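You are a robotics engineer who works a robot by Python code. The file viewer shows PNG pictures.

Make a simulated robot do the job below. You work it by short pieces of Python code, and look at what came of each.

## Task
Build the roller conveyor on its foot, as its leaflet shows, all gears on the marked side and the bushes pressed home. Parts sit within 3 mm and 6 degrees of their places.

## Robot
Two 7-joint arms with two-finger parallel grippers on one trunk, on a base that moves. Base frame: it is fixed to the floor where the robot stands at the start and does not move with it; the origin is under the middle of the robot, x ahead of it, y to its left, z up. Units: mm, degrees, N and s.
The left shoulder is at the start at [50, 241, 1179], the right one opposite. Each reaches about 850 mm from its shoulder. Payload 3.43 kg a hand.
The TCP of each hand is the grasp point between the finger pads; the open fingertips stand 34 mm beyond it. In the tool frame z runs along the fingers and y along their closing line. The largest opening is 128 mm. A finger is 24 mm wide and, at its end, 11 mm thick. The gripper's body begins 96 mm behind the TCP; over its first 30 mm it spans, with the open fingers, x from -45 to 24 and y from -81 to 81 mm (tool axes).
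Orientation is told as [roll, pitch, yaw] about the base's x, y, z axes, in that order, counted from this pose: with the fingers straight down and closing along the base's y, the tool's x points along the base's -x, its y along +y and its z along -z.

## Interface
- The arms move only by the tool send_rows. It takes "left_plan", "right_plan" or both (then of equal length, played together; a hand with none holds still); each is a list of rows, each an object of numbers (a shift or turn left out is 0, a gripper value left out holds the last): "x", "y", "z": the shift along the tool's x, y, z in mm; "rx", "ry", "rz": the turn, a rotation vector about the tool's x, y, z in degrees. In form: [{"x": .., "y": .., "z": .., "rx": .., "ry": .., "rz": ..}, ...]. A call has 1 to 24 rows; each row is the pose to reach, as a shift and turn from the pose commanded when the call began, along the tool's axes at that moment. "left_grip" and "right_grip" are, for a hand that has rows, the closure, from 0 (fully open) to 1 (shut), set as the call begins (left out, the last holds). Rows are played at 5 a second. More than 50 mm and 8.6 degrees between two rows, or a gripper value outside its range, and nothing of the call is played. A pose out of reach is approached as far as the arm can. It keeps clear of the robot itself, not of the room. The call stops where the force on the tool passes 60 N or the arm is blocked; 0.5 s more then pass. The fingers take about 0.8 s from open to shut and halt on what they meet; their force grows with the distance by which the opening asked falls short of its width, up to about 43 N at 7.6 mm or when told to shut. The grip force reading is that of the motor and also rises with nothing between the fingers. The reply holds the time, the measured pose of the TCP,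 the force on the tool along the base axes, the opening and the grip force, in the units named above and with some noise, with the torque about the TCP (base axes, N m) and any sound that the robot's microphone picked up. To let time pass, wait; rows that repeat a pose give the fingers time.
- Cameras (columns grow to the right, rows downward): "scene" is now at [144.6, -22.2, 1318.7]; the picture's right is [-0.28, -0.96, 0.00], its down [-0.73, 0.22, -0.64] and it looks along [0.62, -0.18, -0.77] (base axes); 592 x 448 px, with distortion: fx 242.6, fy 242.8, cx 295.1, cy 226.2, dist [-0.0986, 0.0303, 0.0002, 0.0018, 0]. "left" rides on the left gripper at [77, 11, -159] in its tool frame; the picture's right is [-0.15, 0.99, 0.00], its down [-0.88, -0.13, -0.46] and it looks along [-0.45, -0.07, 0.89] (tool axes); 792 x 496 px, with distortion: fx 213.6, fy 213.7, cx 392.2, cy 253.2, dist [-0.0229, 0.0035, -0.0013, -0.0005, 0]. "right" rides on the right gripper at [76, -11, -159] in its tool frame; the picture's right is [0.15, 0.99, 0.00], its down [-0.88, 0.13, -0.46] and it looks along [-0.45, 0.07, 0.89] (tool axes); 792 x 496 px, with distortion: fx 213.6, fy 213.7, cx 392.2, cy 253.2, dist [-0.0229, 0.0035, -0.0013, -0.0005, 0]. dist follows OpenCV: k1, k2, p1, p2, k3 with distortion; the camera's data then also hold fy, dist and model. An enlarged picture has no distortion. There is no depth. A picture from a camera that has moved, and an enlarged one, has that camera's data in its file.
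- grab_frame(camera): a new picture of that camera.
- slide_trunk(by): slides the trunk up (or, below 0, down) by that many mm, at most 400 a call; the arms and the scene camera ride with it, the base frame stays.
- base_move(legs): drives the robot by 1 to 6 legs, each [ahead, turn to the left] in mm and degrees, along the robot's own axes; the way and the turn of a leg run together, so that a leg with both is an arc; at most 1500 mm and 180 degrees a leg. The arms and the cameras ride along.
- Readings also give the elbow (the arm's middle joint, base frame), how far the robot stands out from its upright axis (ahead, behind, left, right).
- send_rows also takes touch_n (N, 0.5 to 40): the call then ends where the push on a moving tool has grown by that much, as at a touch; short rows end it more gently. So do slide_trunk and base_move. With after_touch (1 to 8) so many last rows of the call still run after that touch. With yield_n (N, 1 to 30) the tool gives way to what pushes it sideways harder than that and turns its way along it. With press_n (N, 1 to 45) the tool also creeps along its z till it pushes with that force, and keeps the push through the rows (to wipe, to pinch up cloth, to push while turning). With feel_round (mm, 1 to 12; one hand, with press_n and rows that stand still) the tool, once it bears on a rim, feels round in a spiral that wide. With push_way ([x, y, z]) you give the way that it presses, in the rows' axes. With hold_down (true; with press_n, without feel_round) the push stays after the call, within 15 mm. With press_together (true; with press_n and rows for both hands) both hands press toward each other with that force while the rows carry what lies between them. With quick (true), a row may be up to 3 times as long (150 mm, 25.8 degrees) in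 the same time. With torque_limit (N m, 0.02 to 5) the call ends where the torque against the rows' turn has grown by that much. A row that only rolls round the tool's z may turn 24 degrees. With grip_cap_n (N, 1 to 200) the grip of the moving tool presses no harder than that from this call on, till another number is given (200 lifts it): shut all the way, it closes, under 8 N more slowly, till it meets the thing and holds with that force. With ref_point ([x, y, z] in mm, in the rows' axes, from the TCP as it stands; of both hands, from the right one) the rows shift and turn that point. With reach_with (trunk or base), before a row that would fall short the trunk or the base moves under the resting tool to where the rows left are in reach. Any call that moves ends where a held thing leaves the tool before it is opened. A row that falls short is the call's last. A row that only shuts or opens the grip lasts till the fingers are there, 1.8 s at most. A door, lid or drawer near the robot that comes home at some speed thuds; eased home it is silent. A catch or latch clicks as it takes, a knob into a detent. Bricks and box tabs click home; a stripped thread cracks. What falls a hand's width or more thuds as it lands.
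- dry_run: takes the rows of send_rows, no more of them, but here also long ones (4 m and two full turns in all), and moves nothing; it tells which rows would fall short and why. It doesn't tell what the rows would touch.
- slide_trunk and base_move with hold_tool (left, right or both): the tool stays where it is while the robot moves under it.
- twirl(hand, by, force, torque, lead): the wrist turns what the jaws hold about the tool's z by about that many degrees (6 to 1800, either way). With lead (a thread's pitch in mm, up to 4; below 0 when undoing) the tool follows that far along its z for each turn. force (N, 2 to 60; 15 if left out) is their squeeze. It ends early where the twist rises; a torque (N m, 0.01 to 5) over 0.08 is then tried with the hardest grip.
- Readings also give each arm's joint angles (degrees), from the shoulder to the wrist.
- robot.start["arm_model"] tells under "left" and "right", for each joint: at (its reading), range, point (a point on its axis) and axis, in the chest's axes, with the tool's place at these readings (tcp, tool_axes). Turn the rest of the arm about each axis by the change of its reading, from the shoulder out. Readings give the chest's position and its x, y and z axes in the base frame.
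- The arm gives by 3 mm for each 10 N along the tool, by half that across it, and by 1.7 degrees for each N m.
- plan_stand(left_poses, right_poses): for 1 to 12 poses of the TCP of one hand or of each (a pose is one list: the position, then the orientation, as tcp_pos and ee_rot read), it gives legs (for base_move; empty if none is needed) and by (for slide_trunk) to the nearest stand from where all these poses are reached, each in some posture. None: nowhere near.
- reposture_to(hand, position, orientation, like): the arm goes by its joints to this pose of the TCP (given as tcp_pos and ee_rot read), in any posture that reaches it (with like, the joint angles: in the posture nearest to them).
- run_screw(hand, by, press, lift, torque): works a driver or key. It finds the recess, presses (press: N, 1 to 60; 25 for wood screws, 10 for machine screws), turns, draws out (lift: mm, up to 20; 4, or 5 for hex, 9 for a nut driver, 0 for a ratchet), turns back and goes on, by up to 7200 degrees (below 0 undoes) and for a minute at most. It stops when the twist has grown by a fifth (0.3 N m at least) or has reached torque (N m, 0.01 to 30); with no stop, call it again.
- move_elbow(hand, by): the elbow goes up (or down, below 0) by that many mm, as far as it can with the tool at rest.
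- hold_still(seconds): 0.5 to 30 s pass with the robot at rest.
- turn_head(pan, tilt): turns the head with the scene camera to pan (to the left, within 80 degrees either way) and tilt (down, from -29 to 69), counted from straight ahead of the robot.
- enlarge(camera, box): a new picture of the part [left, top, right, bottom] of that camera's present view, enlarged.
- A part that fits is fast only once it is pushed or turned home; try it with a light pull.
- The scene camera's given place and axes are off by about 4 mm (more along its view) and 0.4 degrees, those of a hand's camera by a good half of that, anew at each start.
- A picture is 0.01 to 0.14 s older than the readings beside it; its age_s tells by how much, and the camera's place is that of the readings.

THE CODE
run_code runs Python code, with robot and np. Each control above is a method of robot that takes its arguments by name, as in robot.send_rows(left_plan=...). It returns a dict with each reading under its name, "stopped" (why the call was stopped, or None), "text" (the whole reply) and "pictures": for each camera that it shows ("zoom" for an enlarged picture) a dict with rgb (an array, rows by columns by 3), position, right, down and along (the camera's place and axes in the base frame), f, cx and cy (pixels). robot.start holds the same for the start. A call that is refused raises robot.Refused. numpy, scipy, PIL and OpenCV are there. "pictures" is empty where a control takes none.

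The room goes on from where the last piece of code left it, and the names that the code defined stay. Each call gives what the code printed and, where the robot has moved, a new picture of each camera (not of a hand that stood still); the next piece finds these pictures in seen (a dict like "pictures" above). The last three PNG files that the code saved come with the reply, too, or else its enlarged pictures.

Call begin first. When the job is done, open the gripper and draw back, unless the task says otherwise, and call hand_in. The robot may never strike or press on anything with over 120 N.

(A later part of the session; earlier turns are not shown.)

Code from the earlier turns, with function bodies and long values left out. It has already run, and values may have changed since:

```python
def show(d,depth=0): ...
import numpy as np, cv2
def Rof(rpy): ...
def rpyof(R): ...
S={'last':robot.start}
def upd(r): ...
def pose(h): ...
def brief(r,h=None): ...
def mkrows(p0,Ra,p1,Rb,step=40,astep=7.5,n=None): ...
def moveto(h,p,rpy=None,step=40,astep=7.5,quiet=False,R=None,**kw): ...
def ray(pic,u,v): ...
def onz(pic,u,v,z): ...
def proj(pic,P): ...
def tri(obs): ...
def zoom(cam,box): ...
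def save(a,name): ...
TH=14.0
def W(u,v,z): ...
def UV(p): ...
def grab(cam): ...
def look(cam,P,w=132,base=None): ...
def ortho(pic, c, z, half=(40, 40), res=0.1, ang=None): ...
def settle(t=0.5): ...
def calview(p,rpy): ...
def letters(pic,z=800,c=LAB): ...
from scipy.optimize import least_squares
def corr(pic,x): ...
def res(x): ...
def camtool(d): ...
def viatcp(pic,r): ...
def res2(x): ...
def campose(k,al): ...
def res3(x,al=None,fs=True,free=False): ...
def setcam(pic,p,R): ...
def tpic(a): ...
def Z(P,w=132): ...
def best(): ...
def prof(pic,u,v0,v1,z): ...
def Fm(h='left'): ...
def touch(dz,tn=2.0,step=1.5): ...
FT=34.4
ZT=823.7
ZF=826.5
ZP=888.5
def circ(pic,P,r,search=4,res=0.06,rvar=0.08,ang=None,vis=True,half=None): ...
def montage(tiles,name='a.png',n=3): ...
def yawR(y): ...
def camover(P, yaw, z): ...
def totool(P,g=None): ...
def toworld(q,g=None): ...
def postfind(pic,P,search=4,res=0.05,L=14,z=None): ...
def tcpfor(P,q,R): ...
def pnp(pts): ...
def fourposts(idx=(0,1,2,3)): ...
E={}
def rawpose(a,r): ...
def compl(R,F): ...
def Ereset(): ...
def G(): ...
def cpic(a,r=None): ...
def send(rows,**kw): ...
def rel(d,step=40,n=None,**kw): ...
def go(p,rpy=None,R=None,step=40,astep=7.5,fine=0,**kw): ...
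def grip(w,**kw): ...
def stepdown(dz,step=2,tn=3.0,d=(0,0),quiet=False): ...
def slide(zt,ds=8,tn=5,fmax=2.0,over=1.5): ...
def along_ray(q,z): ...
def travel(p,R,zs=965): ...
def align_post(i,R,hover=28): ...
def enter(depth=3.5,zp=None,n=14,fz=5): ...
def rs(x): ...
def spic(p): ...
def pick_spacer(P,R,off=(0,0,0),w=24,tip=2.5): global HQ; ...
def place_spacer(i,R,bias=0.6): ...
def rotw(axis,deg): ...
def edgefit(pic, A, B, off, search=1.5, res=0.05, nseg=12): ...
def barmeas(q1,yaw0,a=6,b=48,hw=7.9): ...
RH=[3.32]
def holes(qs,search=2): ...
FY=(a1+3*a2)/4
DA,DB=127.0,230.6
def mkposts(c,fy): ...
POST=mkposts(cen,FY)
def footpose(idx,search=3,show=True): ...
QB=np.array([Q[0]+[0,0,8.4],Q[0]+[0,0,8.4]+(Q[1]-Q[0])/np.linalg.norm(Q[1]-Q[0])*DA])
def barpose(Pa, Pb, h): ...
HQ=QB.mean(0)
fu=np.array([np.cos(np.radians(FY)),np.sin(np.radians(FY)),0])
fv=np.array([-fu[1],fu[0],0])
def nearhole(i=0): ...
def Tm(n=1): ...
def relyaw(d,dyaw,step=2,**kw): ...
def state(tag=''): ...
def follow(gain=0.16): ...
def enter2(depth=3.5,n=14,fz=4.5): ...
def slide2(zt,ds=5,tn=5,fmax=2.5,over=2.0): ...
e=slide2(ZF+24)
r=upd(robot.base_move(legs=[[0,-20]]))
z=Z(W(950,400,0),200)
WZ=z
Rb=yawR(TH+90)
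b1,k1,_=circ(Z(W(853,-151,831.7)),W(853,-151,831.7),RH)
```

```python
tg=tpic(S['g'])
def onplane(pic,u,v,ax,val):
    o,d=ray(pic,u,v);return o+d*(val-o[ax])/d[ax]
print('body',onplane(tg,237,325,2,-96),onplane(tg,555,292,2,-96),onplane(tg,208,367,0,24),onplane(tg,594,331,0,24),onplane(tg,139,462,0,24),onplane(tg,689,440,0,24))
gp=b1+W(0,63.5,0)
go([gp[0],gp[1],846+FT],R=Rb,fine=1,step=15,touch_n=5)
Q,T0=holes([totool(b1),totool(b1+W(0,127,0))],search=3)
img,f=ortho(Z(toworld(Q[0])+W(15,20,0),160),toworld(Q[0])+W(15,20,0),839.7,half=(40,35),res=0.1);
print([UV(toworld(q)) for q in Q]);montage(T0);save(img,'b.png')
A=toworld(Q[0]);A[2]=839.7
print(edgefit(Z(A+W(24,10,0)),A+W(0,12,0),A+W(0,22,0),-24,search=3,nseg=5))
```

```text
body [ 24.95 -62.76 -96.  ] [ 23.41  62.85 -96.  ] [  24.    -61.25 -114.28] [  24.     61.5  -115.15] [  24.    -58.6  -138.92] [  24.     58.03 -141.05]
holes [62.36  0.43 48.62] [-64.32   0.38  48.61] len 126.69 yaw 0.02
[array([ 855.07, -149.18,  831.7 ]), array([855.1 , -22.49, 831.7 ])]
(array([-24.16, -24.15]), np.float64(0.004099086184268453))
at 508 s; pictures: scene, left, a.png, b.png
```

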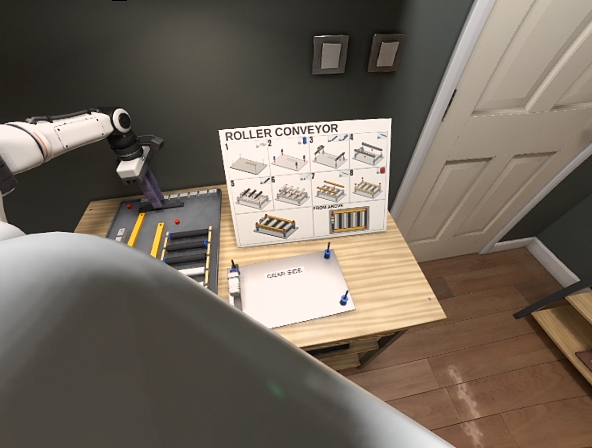

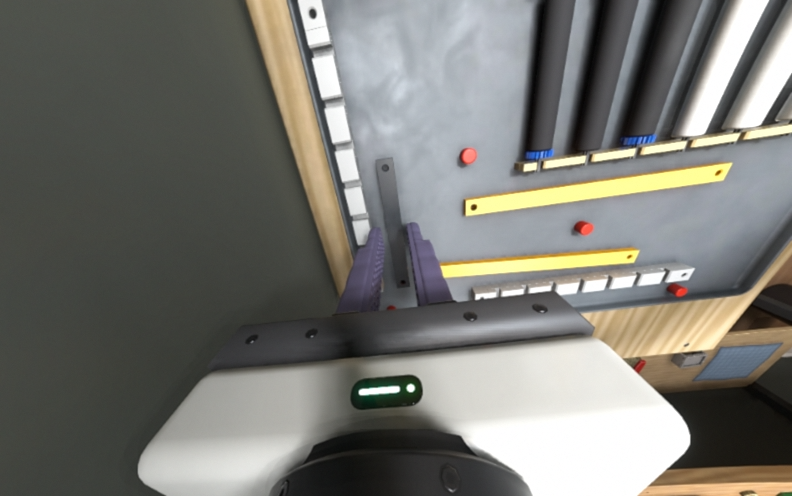

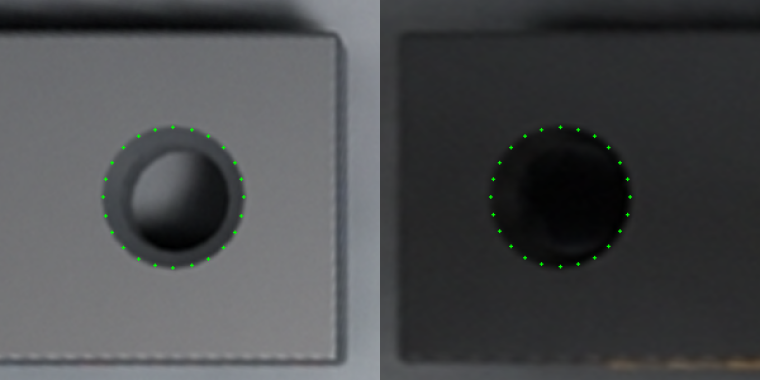

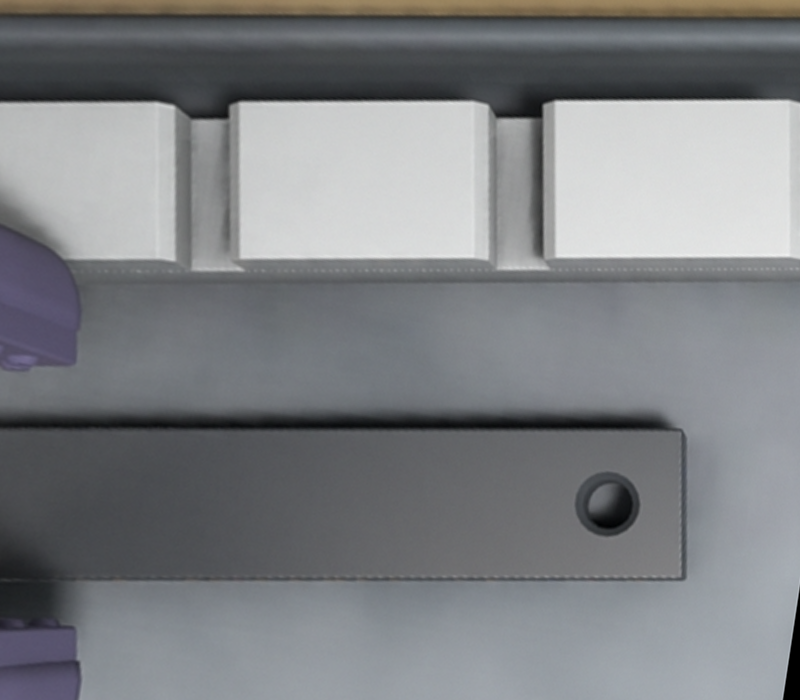

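```python
def pick_bar(Qt,L,thick=8,w=21,cap=40,tip=1.0,lift=45,gx=None,side=0.0):
    # Qt: holes in the tool frame, hand hovering upright over the bar
    global Q,QB,HQ
    grip(w)
    Q,T0=holes(Qt);A,B=toworld(Q[0]),toworld(Q[1]);d=(B-A)/np.linalg.norm(B-A)
    R=yawR(np.degrees(np.arctan2(d[1],d[0])));g=A+d*(L/2 if gx is None else gx)+R[:,1]*side
    go([g[0],g[1],ZT+max(thick,16)+3+FT],R=R)
    Q,T0=holes([totool(A),totool(B)]);A,B=toworld(Q[0]),toworld(Q[1]);g=A+d*(L/2 if gx is None else gx)+R[:,1]*side
    r=go([g[0],g[1],ZT+tip+FT],R=R,step=2.5,touch_n=3)
    print('down',UV(E['p']),Fm())
    if r['stopped']:
        if E['p'][2]>ZT+FT+3.5: montage(T0);return False
        rel([0,0,0.8])
    print(grip(0,grip_cap_n=cap),Fm())
    Q,T1=holes([totool(A),totool(B)],search=2.5)
    rel([0,0,lift],step=10);print(Fm(),S['last']['left_torque'],S['last']['left_gripper_width'])
    Q,T2=holes(Q);montage(T1+T2,n=4)
    QB=np.array([Q[0]+[0,0,thick],Q[0]+[0,0,thick]+(Q[1]-Q[0])/np.linalg.norm(Q[1]-Q[0])*L]);HQ=QB.mean(0)
    return True
print(pick_bar(Q,DA))
save(Z(toworld(Q.mean(0)),260)['rgb'],'b.png')
```

```text
holes [63.36  0.61 48.62] [-63.31   0.5   48.61] len 126.67 yaw 0.05
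holes [63.39 -0.13 45.12] [-63.43  -0.18  45.09] len 126.81 yaw 0.02
down [855.28 -86.79 859.17] [0.33 0.03 0.19]
(14.6, 42.8) [ 0.02 -0.19 -0.23]
holes [62.14  0.36 27.49] [-64.13   0.29  27.45] len 126.27 yaw 0.03
[ 0.25  0.46 -0.13] [0.01, -0.01, 0.0] 14.6
holes [62.11  0.33 27.49] [-64.13   0.3   27.45] len 126.24 yaw 0.02
True
at 517 s; pictures: scene, left, a.png, b.png
```

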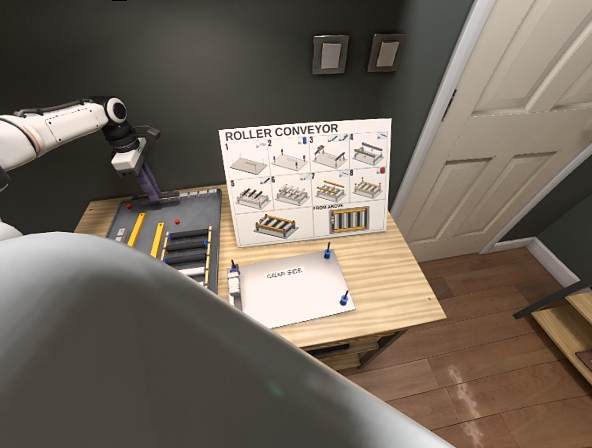

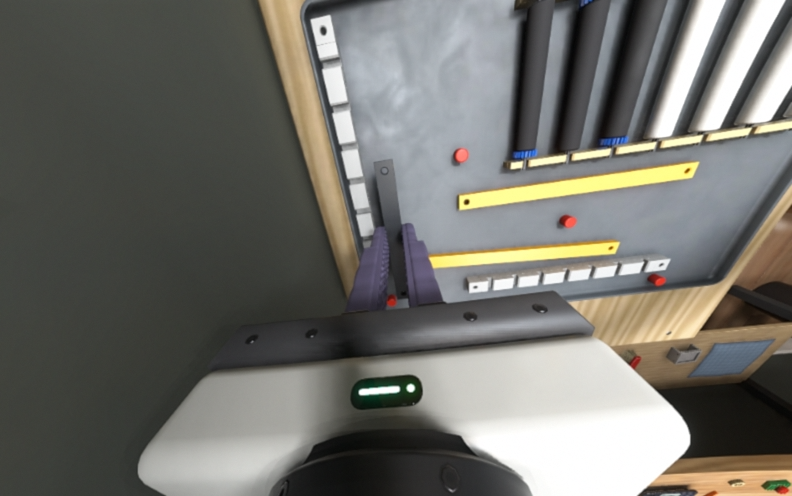

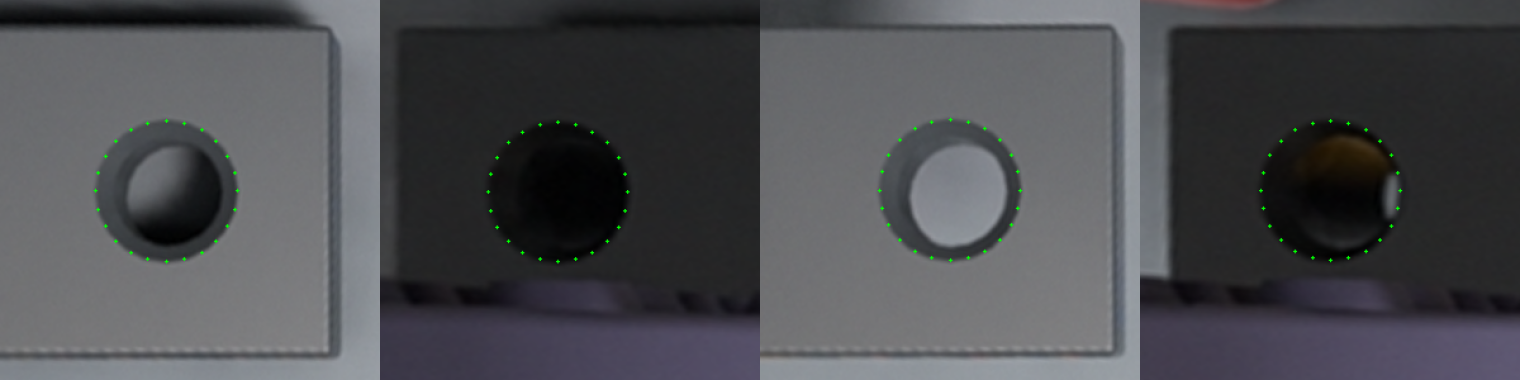

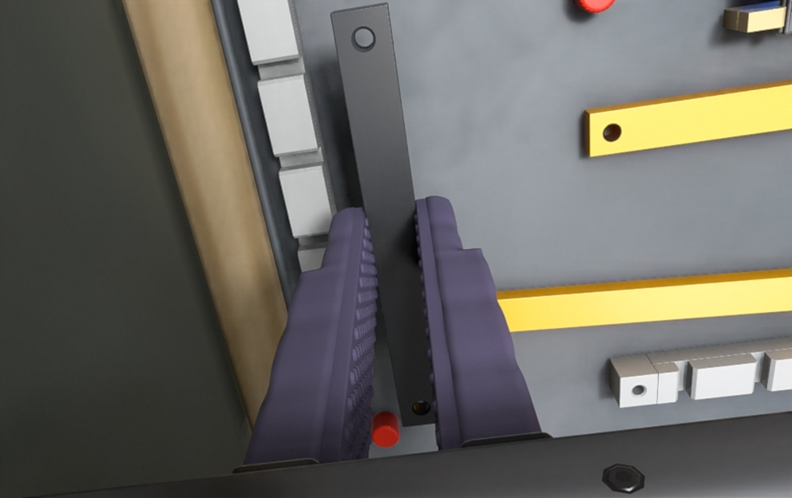

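```python
def align_bar(a,b,others,side=18):
    p,R=barpose(POST[a],POST[b],12)
    sv=R[:,1]*side
    go(p+sv+[0,0,20],R=R);go(p+sv,R=R,step=10)
    M=footpose((a,)+others);save(S['g']['rgb'],'c.png')
    p,R=barpose(M[a],M[b],3.5);go(p,R=R,step=8)
    for it in range(3):
        M=footpose((a,)+others,search=2.2);ds=[M[i]-toworld(QB[k]) for k,i in enumerate((a,b))];print([UV(d) for d in ds])
        if max(np.linalg.norm(d[:2]) for d in ds)<0.6 or it==2: break
        p,R=barpose(M[a],M[b],3.5);dy=rpyof(R)[2]-rpyof(E['R'])[2]
        relyaw(np.r_[(p-E['p'])[:2]*0.8,0],dy*0.8)
    return ds
go(W(800,-85,965),step=25);go(W(680,-150,965),[0,0,FY+20]);go(W(600,-290,965),[0,0,FY]);go(W(560,-480,965))
ds=align_bar(2,3,(0,1))
```

```text
foot [-0.35 -0.53  0.04  0.02 -0.03  0.09] res [(2, 0.1, np.float64(2.9)), (0, 0.3, np.float64(2.3)), (1, 0.3, np.float64(1.5))]
foot [ 0.6  -0.21 -0.3  -0.   -0.07  0.09] res [(2, 0.1, np.float64(1.9)), (0, 0.4, np.float64(2.5)), (1, 0.3, np.float64(1.1))]
[array([ 1.  ,  0.38, -3.8 ]), array([ 1.03, -0.21, -3.51])]
foot [ 0.51 -0.04 -0.31 -0.   -0.08 -0.15] res [(2, 0.1, np.float64(1.9)), (0, 0.4, np.float64(2.6)), (1, 0.4, np.float64(1.1))]
[array([-0.13,  0.51, -3.75]), array([-0.1 , -0.14, -3.44])]
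at 530 s; pictures: scene, left, c.png, a.png
```

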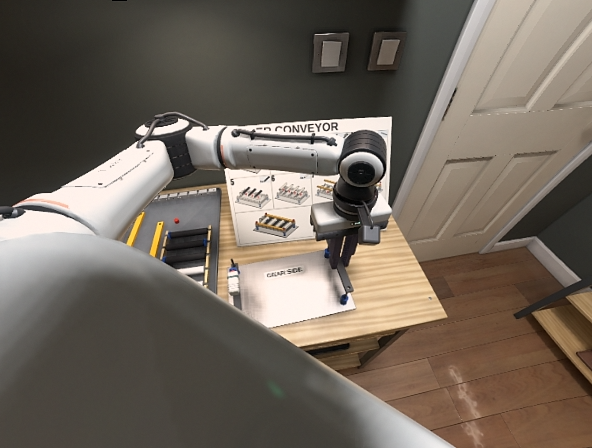

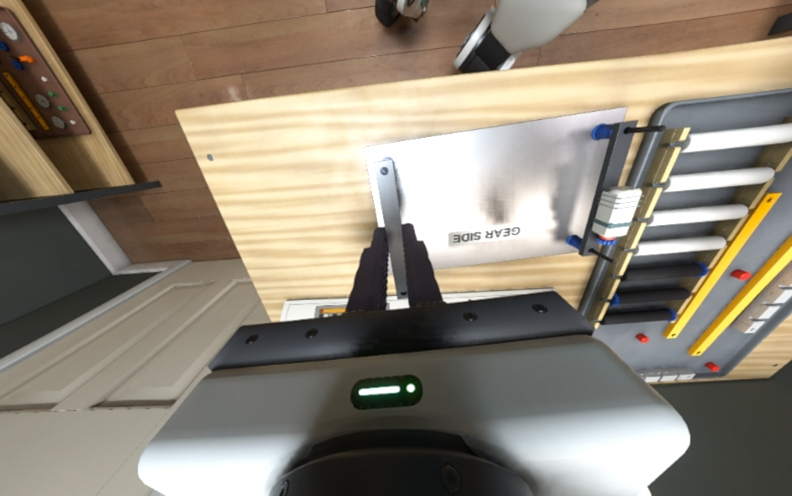

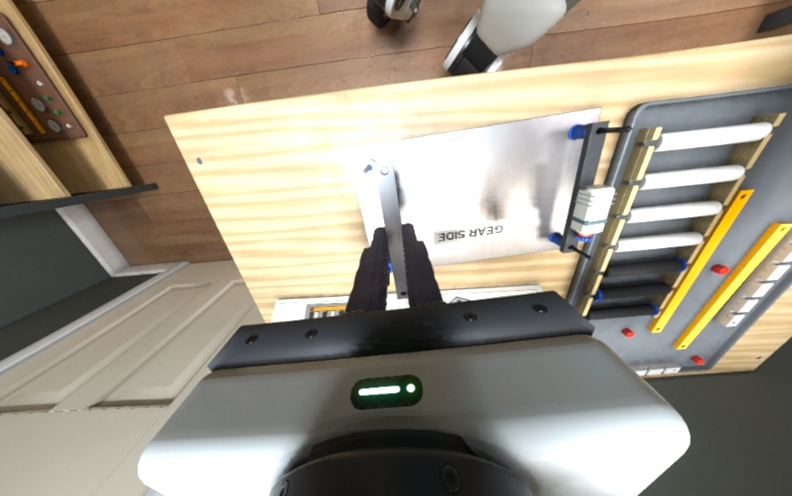

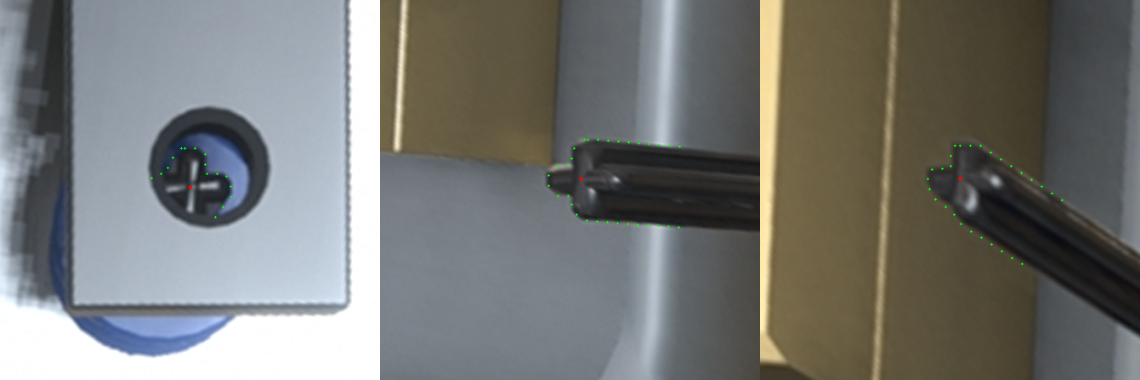

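```python
def thread(zt,depth=3.5):
    stepdown(7,step=1,tn=2.5);state()
    if not enter2(depth): print('NOT entered');return None
    e=slide2(zt);print('end',e);return e
e=thread(ZF+24)
if e is not None and abs(e)<2.5:
    print(grip(36));r=rel([0,0,65],step=12,touch_n=6);print(r['stopped'])
save(Z(POST[2:].mean(0)-[0,0,30],260)['rgb'],'a.png');save(zoom('scene',[270,225,380,325])['rgb'],'b.png')
```

```text
down 7.0 STOP [ 523.48 -562.58  887.55] F [-0.06  0.58  0.08] T [0.04, 0.0, -0.05]
   [ 523.48 -562.58  887.55] yaw 16.93 F [0.08 0.58 0.08] T [ 0.04 -0.01 -0.05]
  enter [ 523.47 -562.66  887.2 ] yaw 16.93 F [ 0.54  0.54 -0.15] T [0.01 0.02 0.04]
  enter [ 523.35 -562.62  886.56] yaw 16.92 F [0.32 0.41 0.03] T [ 0.02 -0.   -0.02]
  enter [ 523.49 -562.51  885.64] yaw 16.91 F [ 0.44  0.13 -0.04] T [0.05 0.03 0.01]
  enter [ 523.49 -562.47  884.79] yaw 16.93 F [-0.12 -0.14 -0.12] T [-0.01  0.01 -0.02]
  slide [ 523.56 -562.52  879.77] yaw 16.92 F [-0.01  0.48 -0.12] T [ 0.02 -0.01 -0.04]
  slide [ 523.54 -562.59  874.55] yaw 16.91 F [0.12 0.47 0.23] T [ 0.05  0.05 -0.04]
  slide [ 523.47 -562.53  869.56] yaw 16.94 F [-0.11 -0.21  0.3 ] T [-0.02 -0.03 -0.01]
  slide [ 523.42 -562.55  864.52] yaw 16.93 F [ 0.27 -0.13 -0.22] T [ 0.02 -0.    0.  ]
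  slide [ 523.41 -562.52  859.54] yaw 16.94 F [-0.32  0.24 -0.02] T [ 0.02 -0.   -0.01]
  slide [ 523.45 -562.57  854.56] yaw 16.95 F [ 0.14 -0.11  0.16] T [-0.01  0.02  0.03]
  slide [ 523.48 -562.42  851.33] yaw 16.94 F [ 0.52  1.1  -0.08] T [ 0.04  0.03 -0.03]
  slide [ 523.43 -562.45  850.61] yaw 16.94 F [0.23 0.75 0.26] T [0.   0.01 0.  ]
  slide [ 523.49 -562.32  850.42] yaw 16.93 F [-0.02  0.73  1.57] T [ 0.05 -0.08 -0.04]
  slide [ 523.3  -562.3   850.11] yaw 16.92 F [-1.75  0.69  2.62] T [ 0.04 -0.11 -0.01]
end -0.39060817567963113
(35.7, 0.0)
None
at 563 s; pictures: scene, left, a.png, b.png
```

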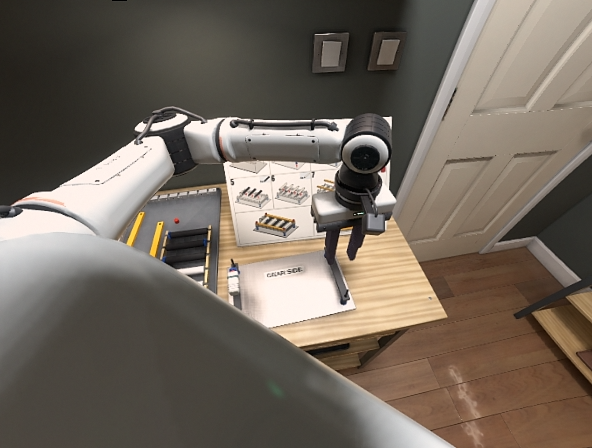

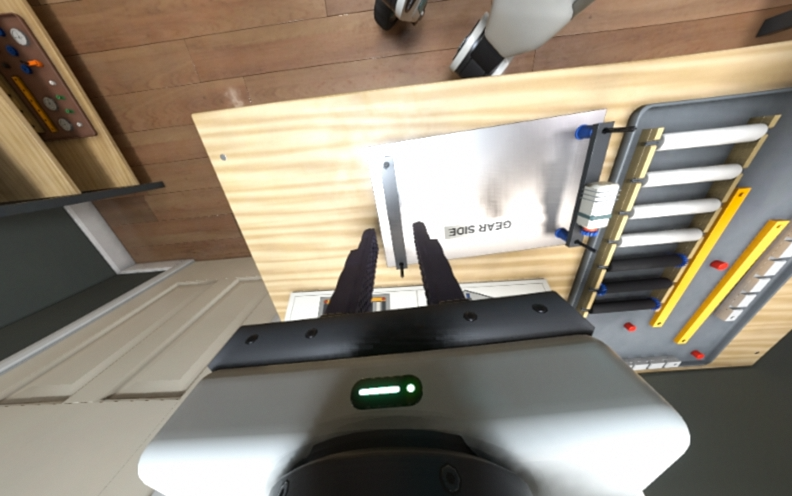

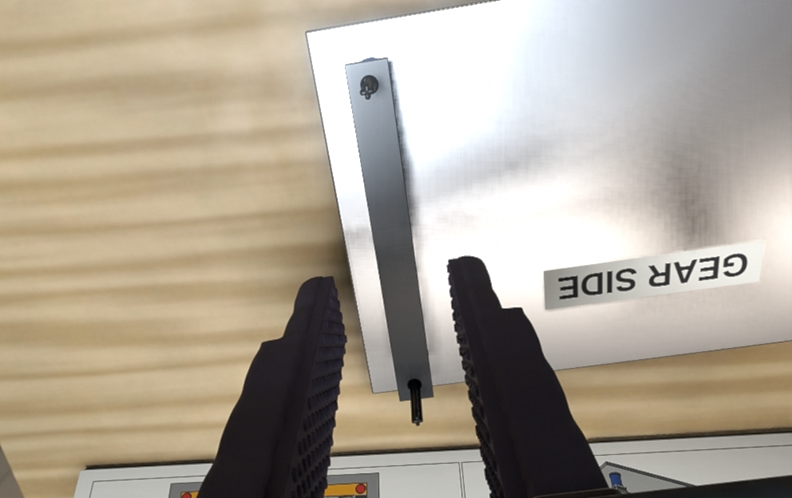

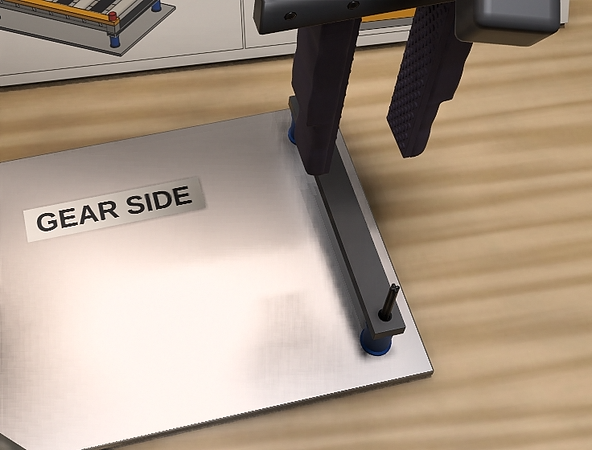

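```python
print(S['last']['left_joint angles'])
grip(70)
go(W(560,-480,965),step=25);go(W(610,-290,965),[0,0,TH]);go(W(640,-50,950));go(W(660,0,935),[0,0,TH])
print(S['last']['left_joint angles'])
ZR=ZT+16
Q,T0=holes([totool(W(532,10.7,ZR)),totool(W(762,8.5,ZR))],search=4)
A,B=toworld(Q[0]),toworld(Q[1]);print(UV(A),UV(B))
ang=np.degrees(np.arctan2((B-A)[1],(B-A)[0]))
img,f=ortho(Z((A+B)/2-W(20,0,0),330),(A+B)/2,ZR,half=(130,20),res=0.18,ang=ang+90)
save(np.vstack([img,img[::-1,::-1]]),'a.png');montage(T0,'b.png')
```

```text
[77.3, 33.5, -79.4, 107.7, 81.1, -96.4, 117.2]
[73.3, 125.8, -91.9, 105.2, 95.7, -72.4, 19.5]
holes [128.73  10.68  94.28] [-101.19   11.65   94.43] len 229.93 yaw -0.24
[531.18  10.8  839.7 ] [761.11  10.39 839.7 ]
at 571 s; pictures: scene, left, a.png, b.png
```

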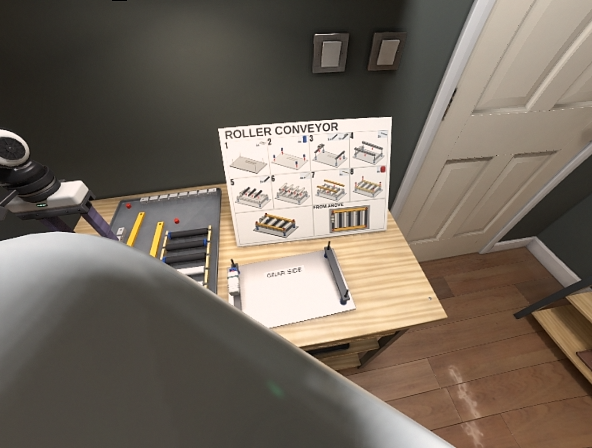

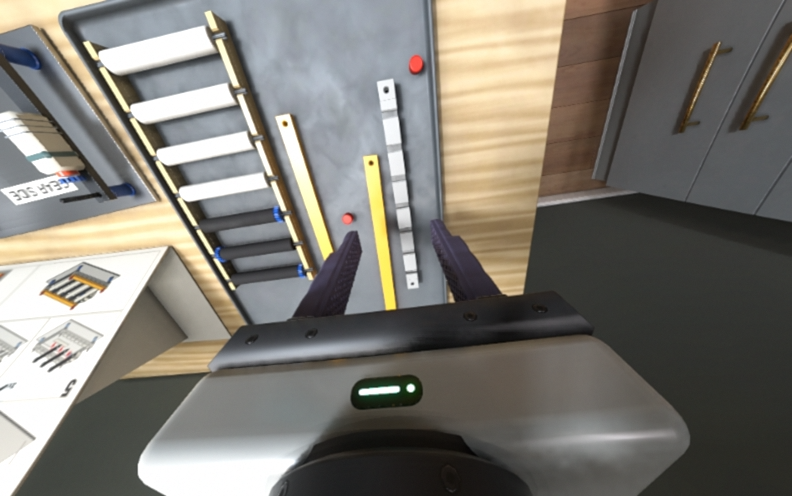

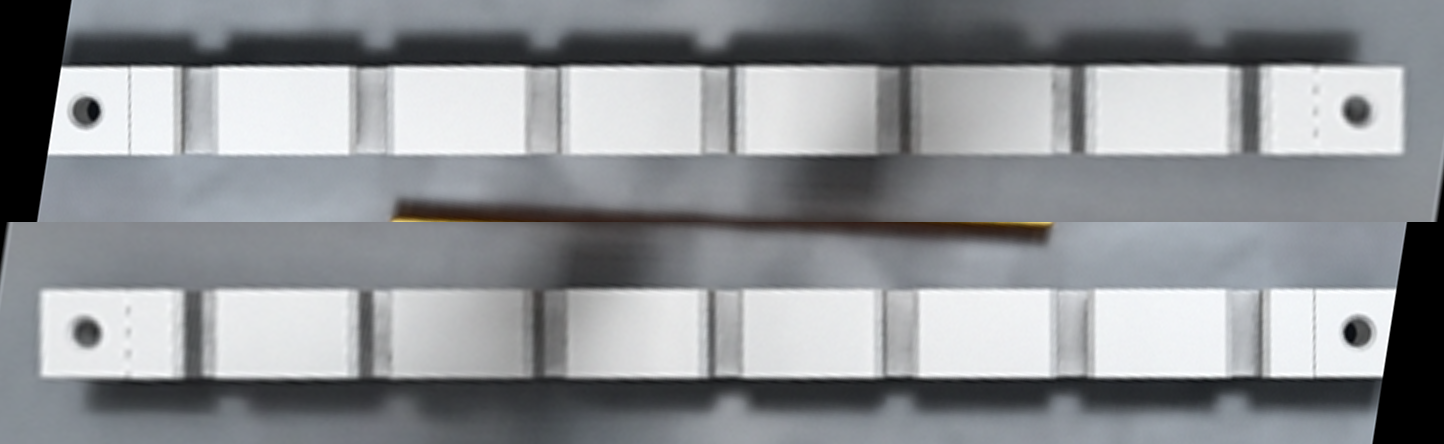

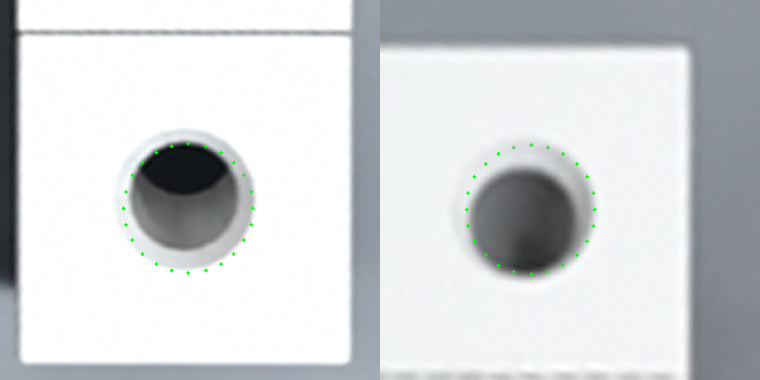

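```python
def longmeas(q0,yaw0=0.0,segs=((-6,6),(28,46),(59,77),(91,98),(160,172),(186,192)),search=1.5,verbose=True):
    # q0: near hole (top) in tool frame; bar runs along tool -x turned by yaw0 (world sense). returns hole in tool frame and yaw
    P=toworld(q0);psi=np.radians(rpyof(E['R'])[2]+yaw0);d=np.array([np.cos(psi),np.sin(psi),0]);n=np.array([-d[1],d[0],0])
    rows=[];vis=[]
    for a,b in segs:
        z=Z(P+d*(a+b)/2)
        for sg in (1,-1):
            e,s_=edgefit(z,P+d*a,P+d*b,sg*7.9,search=search,nseg=4)
            rows.append(((a+b)/2,sg,e.mean(),s_,abs(e[1]-e[0])))
        if a<0:
            e,s_=edgefit(z,P+n*5,P-n*5,-7.85,search=search+1,nseg=4);along=e.mean()+7.85;z0=z
    rows=np.array(rows)
    f=lambda x:(x[0]+x[1]*rows[:,0]/100+rows[:,1]*x[2]-rows[:,2])
    t=least_squares(lambda x:np.r_[f(x),(x[2]-7.9)*0.3],[0,0,7.9],loss='cauchy',f_scale=0.08)
    P2=P+n*t.x[0]+d*along;yaw=yaw0+np.degrees(t.x[1]/100)
    im=cv2.resize(ortho(z0,P2,P2[2],half=(10,10),res=0.05,ang=np.degrees(psi))[0],(380,380));cv2.circle(im,(190,190),int(3.32*19),(0,255,0),1);S['vis']=im
    if verbose: print('long',totool(P2),'yaw %.2f hw %.2f'%(yaw,t.x[2]),'res',np.round(f(t.x),2))
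    return totool(P2),yaw
def setQB(q0,yaw,thick,L):
    global QB,HQ
    a=np.radians(yaw);QB=np.array([q0+[0,0,thick],q0+[0,0,thick]+np.array([-np.cos(a),np.sin(a),0])*L]);HQ=QB.mean(0)
def pick_long(A,B,thick,w=22,tip=1.5,cap=42,segs=None,lift=45):
    kw={} if segs is None else dict(segs=segs)
    grip(w);d=(B-A)/np.linalg.norm(B-A);psi=np.degrees(np.arctan2(d[1],d[0]));R=yawR(psi);g=A+d*DB/2
    go([g[0],g[1],ZT+24+FT],R=R,step=20)
    q,yw=longmeas(totool(A),psi-rpyof(E['R'])[2],search=2.2,**kw);A=toworld(q);T=[S['vis']]
    psi=rpyof(E['R'])[2]+yw;R=yawR(psi);d=-R[:,0];g=A+d*DB/2
    r=go([g[0],g[1],ZT+tip+FT],R=R,step=2.5,touch_n=3);print('down',UV(E['p']),Fm())
    if r['stopped']:
        if E['p'][2]>ZT+FT+3.5: montage(T);return False
        rel([0,0,0.8])
    print(grip(0,grip_cap_n=cap),Fm())
    q=totool(A);q[1]=0.33
    q,yw=longmeas(q,0,**kw);T.append(S['vis'])
    rel([0,0,lift],step=10);print(Fm(),S['last']['left_torque'],S['last']['left_gripper_width'])
    q,yw=longmeas(q,yw,**kw);T.append(S['vis']);montage(T);setQB(q,yw,thick,DB);S['q']=(q,yw)
    return True
A=A+W(0.4,0.15,0)
print(pick_long(A,B,16,tip=2))
save(Z(toworld([40,0,20]),330)['rgb'],'b.png')
```

```text
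long [116.27   3.55  42.22] yaw -0.16 hw 7.88 res [ 0.05 -0.06  0.01  0.   -0.01 -0.01  0.01  0.01 -0.03  0.   -0.01  0.04]
  STOPPED stopped in row 9 (left hand): the force on the tool changed by as much as was asked; the c [-0.03  0.49  0.33] [648.04   8.81 865.97]
down [648.04   8.81 865.97] [-0.03  0.49  0.33]
False
at 577 s; pictures: scene, left, a.png, b.png
```

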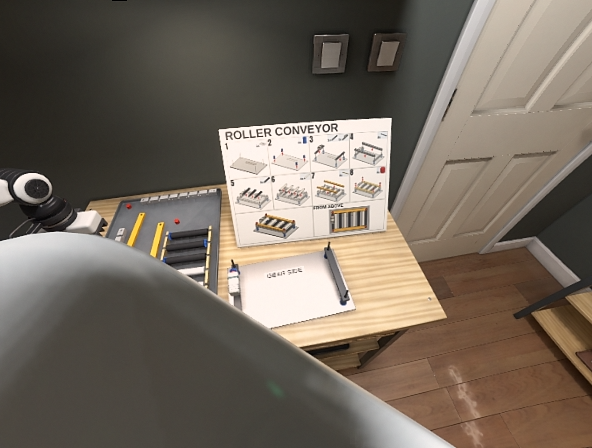

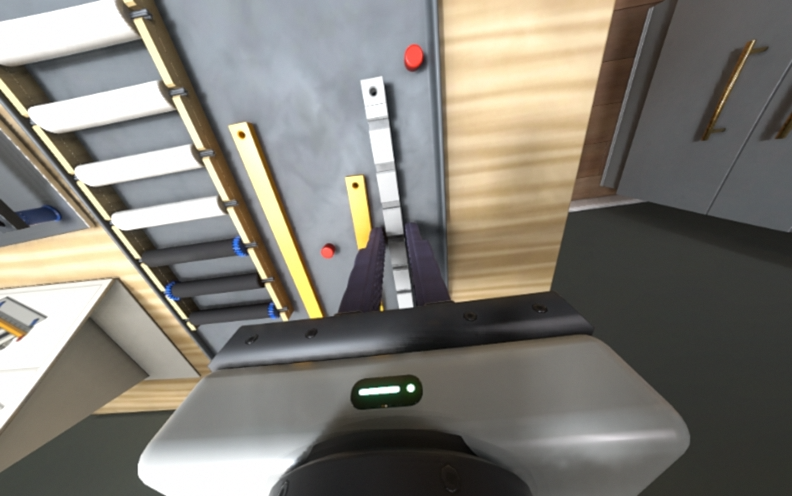

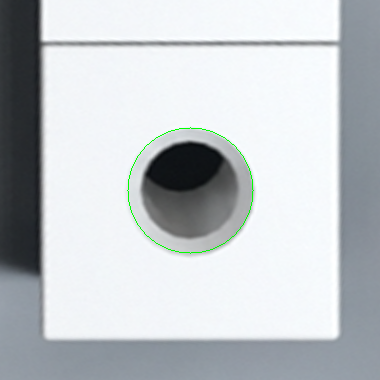

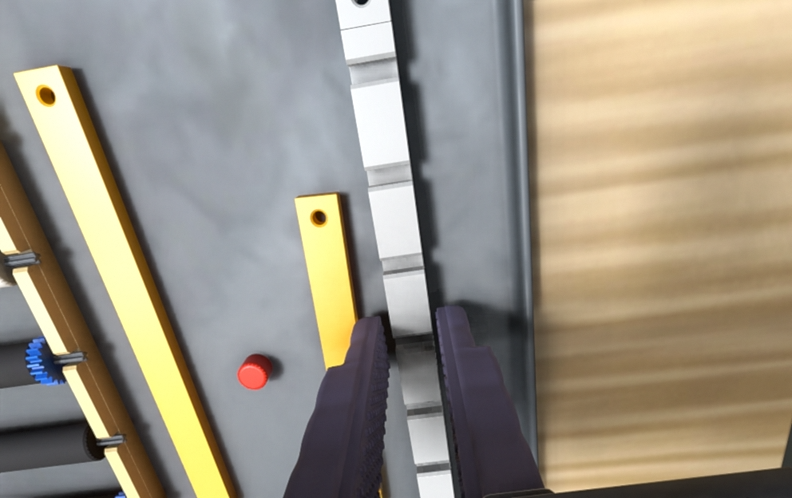

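```python
rel([0,0,2.5])
q,yw=longmeas(totool(A),0,search=2.5)
Py=W(593.3,-18.5,831.7);Py,k,_=circ(Z(Py),Py,RH);print('yellow hole',totool(Py),k)
d=-E['R'][:,0];e,s_=edgefit(Z(Py+d*20),Py+d*5,Py+d*40,7.5,search=3);print(e,s_)
```

```text
long [115.66   1.31  28.34] yaw -0.19 hw 7.90 res [ 0.06 -0.1   0.01 -0.01  0.02 -0.   -0.   -0.01 -0.04  0.03 -0.04  0.08]
yellow hole [ 53.41 -27.25  36.52] 0.9828227499885032
[7.47 5.5 ] 0.005626297326098819
at 578 s; pictures: scene, 1440_zoom.png, 1441_zoom.png, 1442_zoom.png
```

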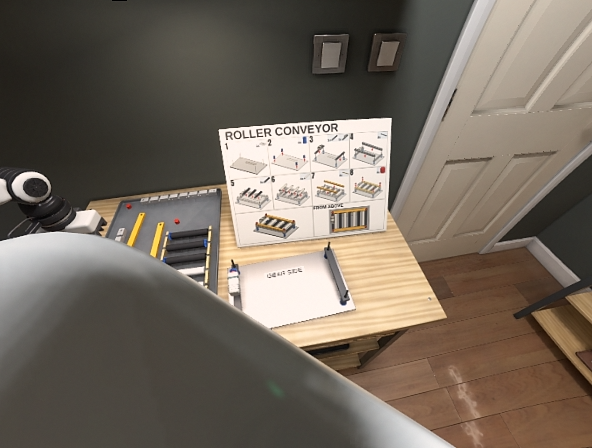

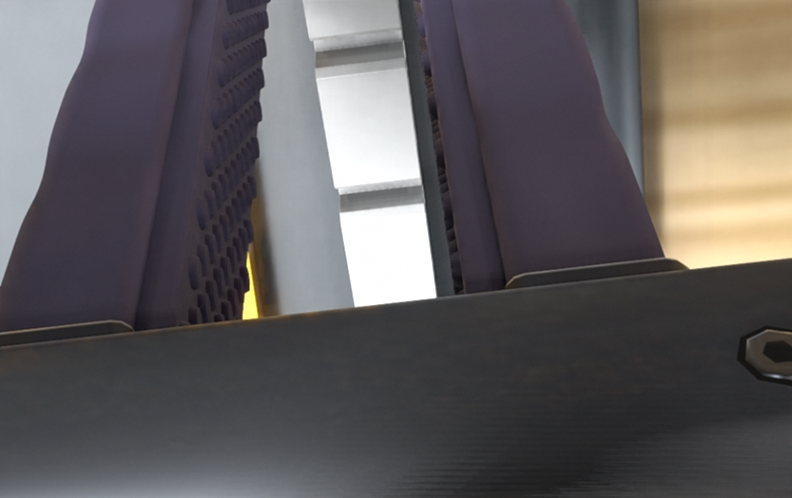

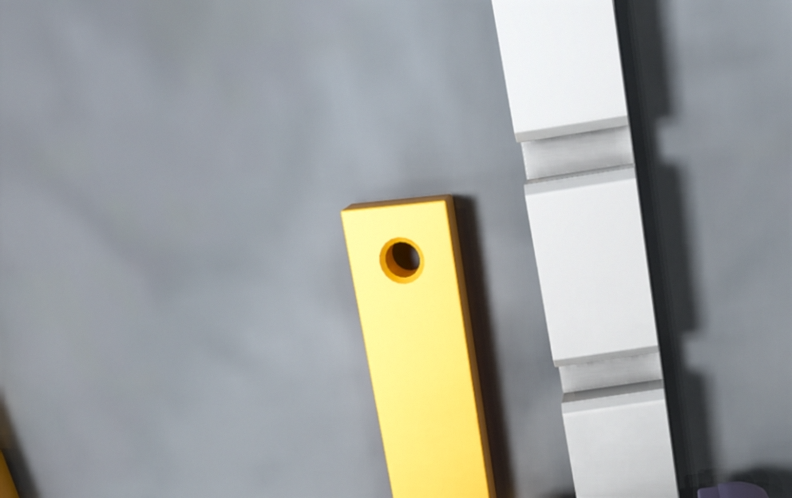

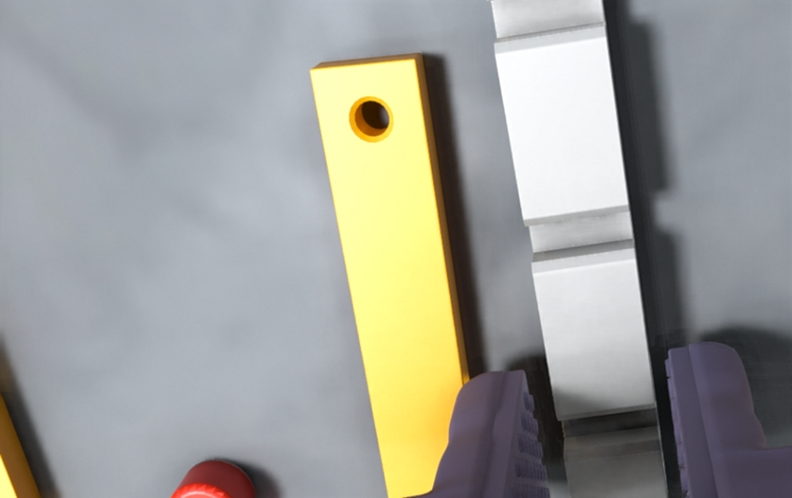

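```python
A=toworld(q)
def finish_long(A,thick,cap=42,lift=45,**kw):
    print(grip(0,grip_cap_n=cap),Fm())
    q=totool(A);q[1]=0.33
    q,yw=longmeas(q,0,**kw);T=[S['vis']]
    rel([0,0,lift],step=10);print(Fm(),S['last']['left_torque'],S['last']['left_gripper_width'])
    q,yw=longmeas(q,yw,**kw);T.append(S['vis']);montage(T);setQB(q,yw,thick,DB);S['q']=(q,yw)
rel(E['R'][:,1]*2.6)
r=go([E['p'][0],E['p'][1],ZT+2+FT],step=2,touch_n=3);print(UV(E['p']))
if not r['stopped']: finish_long(A,16)
save(Z(toworld([40,0,20]),330)['rgb'],'b.png')
```

```text
[648.53  12.18 860.07]
(15.0, 43.0) [ 0.23 -0.27  0.34]
long [116.19   0.68  20.11] yaw -0.15 hw 7.88 res [ 0.06 -0.02  0.01  0.01 -0.02  0.   -0.05 -0.02  1.39 -0.01  1.16  0.03]
[-0.24 -0.18 -0.23] [-0.01, 0.0, 0.02] 15.0
long [116.16   0.59  20.11] yaw -0.14 hw 7.81 res [ 0.08 -0.02  0.01  0.01 -0.02 -0.   -0.11 -0.02  1.26 -0.    1.09  0.02]
at 584 s; pictures: scene, left, a.png, b.png
```

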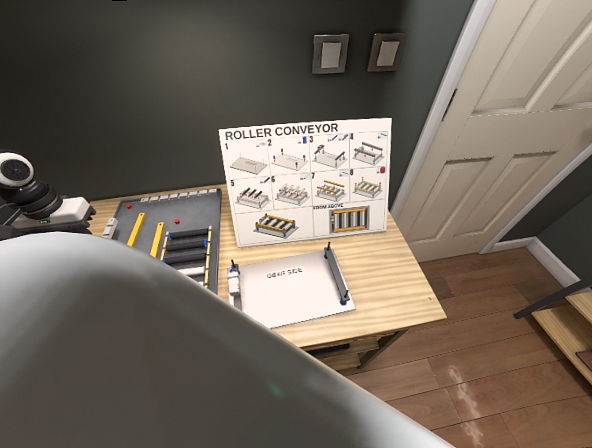

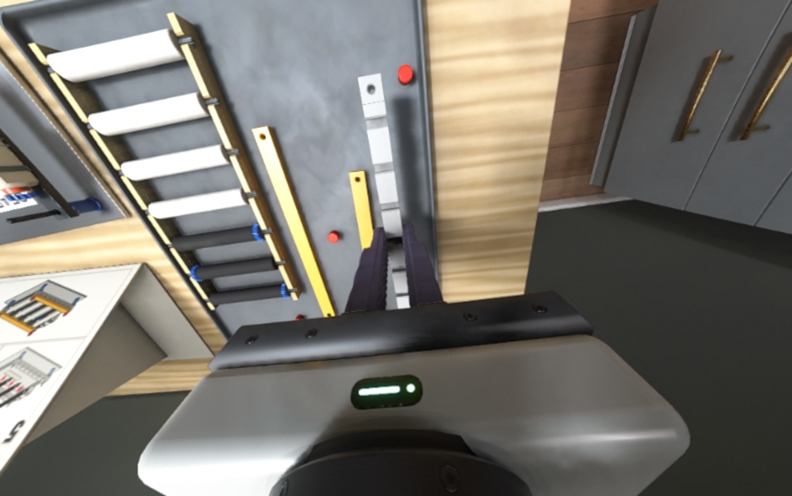

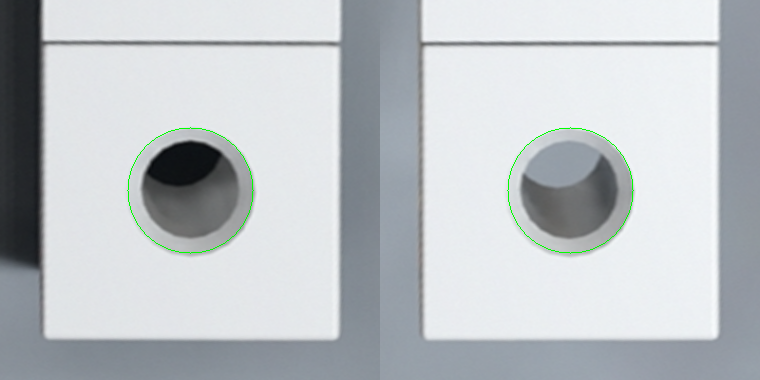

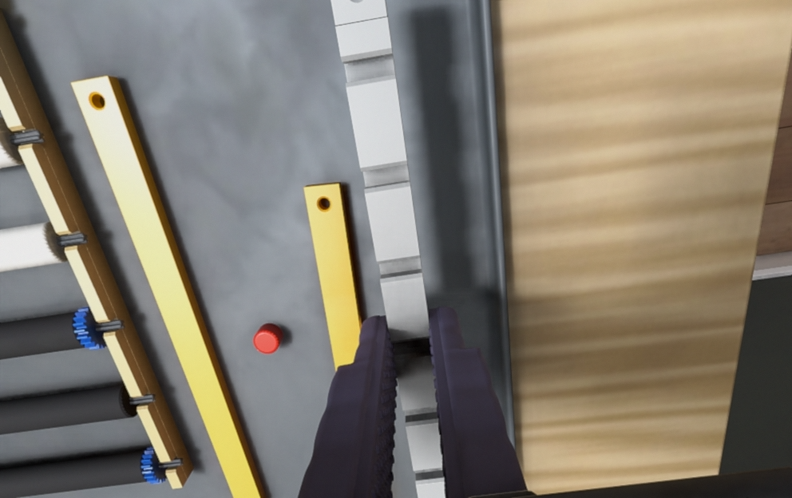

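```python
def hover_long(a,b,side=16):
    p,R=barpose(POST[a],POST[b],10);sv=R[:,1]*side
    go(p+sv+[0,0,45],R=R);return p+sv,R
go(W(640,0,965),step=25);go(W(630,-120,965),[0,0,FY-90]);go(W(600,-300,970))
ph,R=hover_long(1,3)
M=footpose((0,1,2))
go(ph,R=R,step=10)
M=footpose((0,1));print([UV(M[i]-toworld(QB[k])) for k,i in enumerate((1,3))])
p,R=barpose(M[1],M[3],3.5);go(p,R=R,step=8)
M=footpose((0,1),search=2);print([UV(M[i]-toworld(QB[k])) for k,i in enumerate((1,3))])
print(S['last']['left_joint angles'])
```

```text
foot [ 0.38 -1.61 -2.7   0.03 -0.05  0.02] res [(0, 6.9, np.float64(3.3)), (1, 1.7, np.float64(0.8)), (2, 2.1, np.float64(2.9))]
foot [ 0.52  0.69 -1.05 -0.07 -0.1   0.04] res [(0, 0.5, np.float64(3.2)), (1, 0.2, np.float64(2.0))]
[array([-15.41,  -0.24, -12.05]), array([-15.38,  -0.24, -11.46])]
foot [2.45 1.16 0.19 0.02 0.01 0.73] res [(0, 0.1, np.float64(3.3)), (1, 0.1, np.float64(0.4))]
[array([ 0.88,  0.43, -2.19]), array([ 3.64,  0.58, -2.03])]
[73.6, 58.7, -79.8, 119.8, 80.9, -90.9, 14.8]
at 596 s; pictures: scene, left, a.png
```

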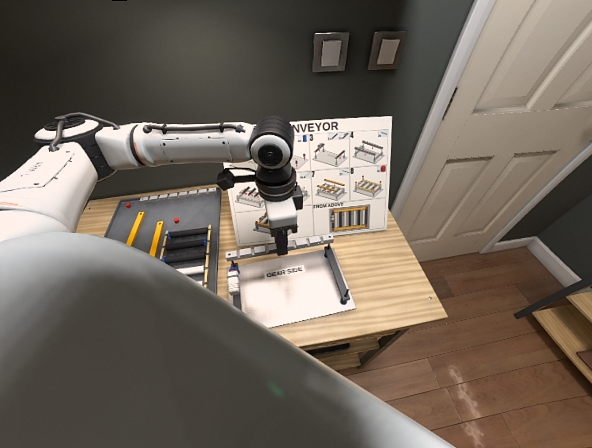

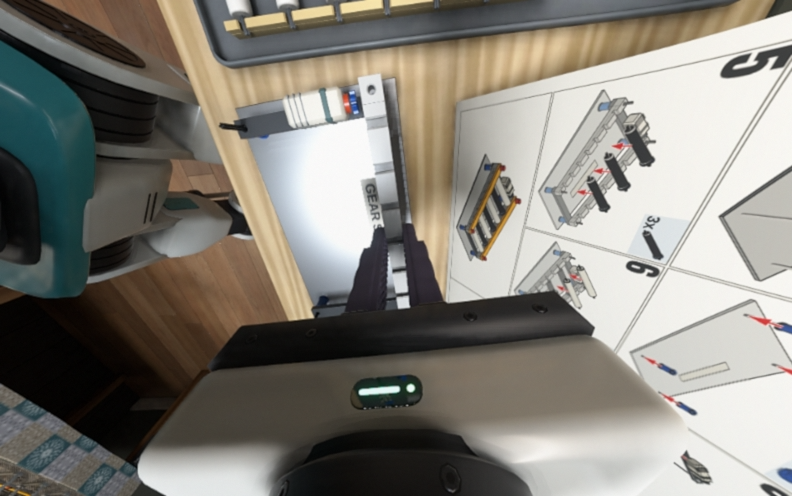

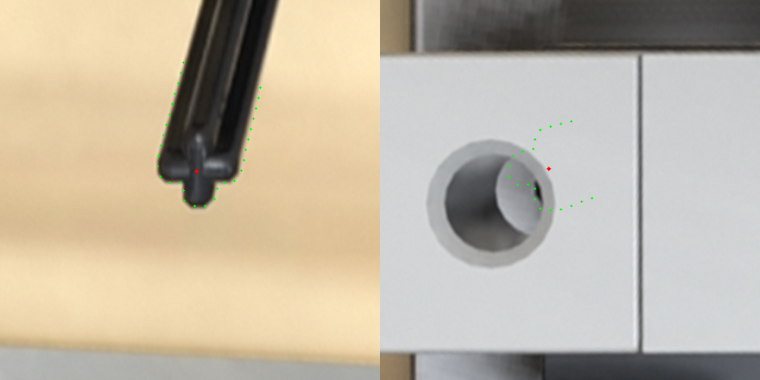

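```python
Pm,sc_=postfind(Z(POST[0]),POST[0],search=3,z=ZP-1.2)
print('post1 by post0',UV(Pm+fu*DA-toworld(QB[0])),'post3',UV(Pm+fu*DA-fv*DB-toworld(QB[1])))
save(zoom('scene',[210,225,290,286])['rgb'],'a.png');save(zoom('scene',[290,215,370,276])['rgb'],'b.png')
```

```text
post1 by post0 [-0.02 -0.97 -3.61] post3 [-0.18 -0.98 -3.38]
at 596 s; pictures: a.png, b.png
```

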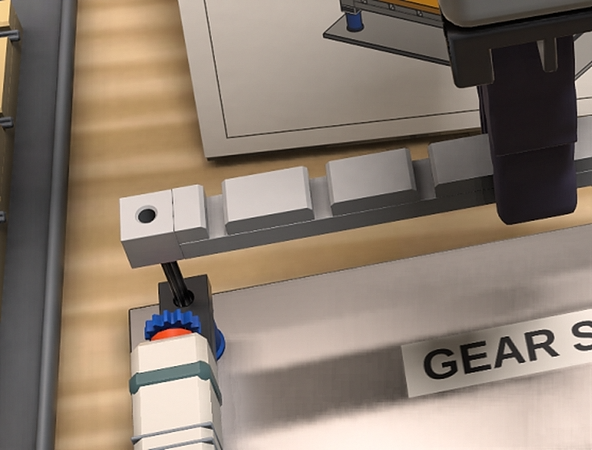

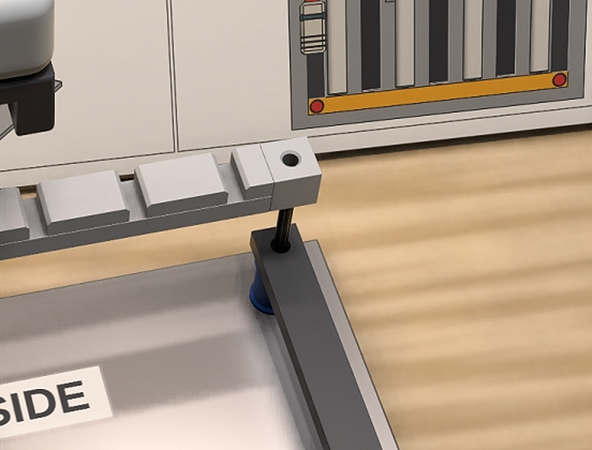

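```python
def enter2(depth=3.5,n=16,fz=4.5):
    for k in range(n):
        F,lat,dy=follow(); z=toworld(HQ)[2]; ty=abs(np.array(S['last']['left_torque'])@E['R'][:,1])
        if z<ZP-depth and F[2]<1.5 and ty<0.15: return True
        dz=0.7 if F[2]<2 else (0.4 if F[2]<fz else (0 if F[2]<fz+2 else -0.6))
        if ty>0.3: dz=0
        if ty>0.42: dz=-0.6
        relyaw([lat[0],lat[1],-dz],dy); state('enter')
    return False
rel(W(-0.1,-0.9,0))
stepdown(7,step=1,tn=2.2);state()
ok=enter2(5);print(ok)
q,yw=longmeas(*S['q'])
save(zoom('scene',[210,225,290,286])['rgb'],'a.png');save(zoom('scene',[290,215,370,276])['rgb'],'b.png');montage([S['vis']],'c.png')
```

```text
down 7.0  [ 581.59 -443.8   883.96] F [-0.57 -0.36 -0.21] T [0.0, -0.02, -0.01]
   [ 581.59 -443.8   883.96] yaw -73.02 F [-0.64 -0.21 -0.21] T [-0.   -0.02 -0.01]
  enter [ 581.78 -443.83  883.45] yaw -73.01 F [-0.19  0.3  -0.52] T [-0.    0.03 -0.02]
True
long [116.1    0.58  20.11] yaw -0.04 hw 7.91 res [ 0.1  -0.04  0.02  0.08 -0.03 -0.01 -0.06 -0.01  1.29 -0.02  1.61  0.11]
at 601 s; pictures: scene, left, a.png, b.png, c.png
```

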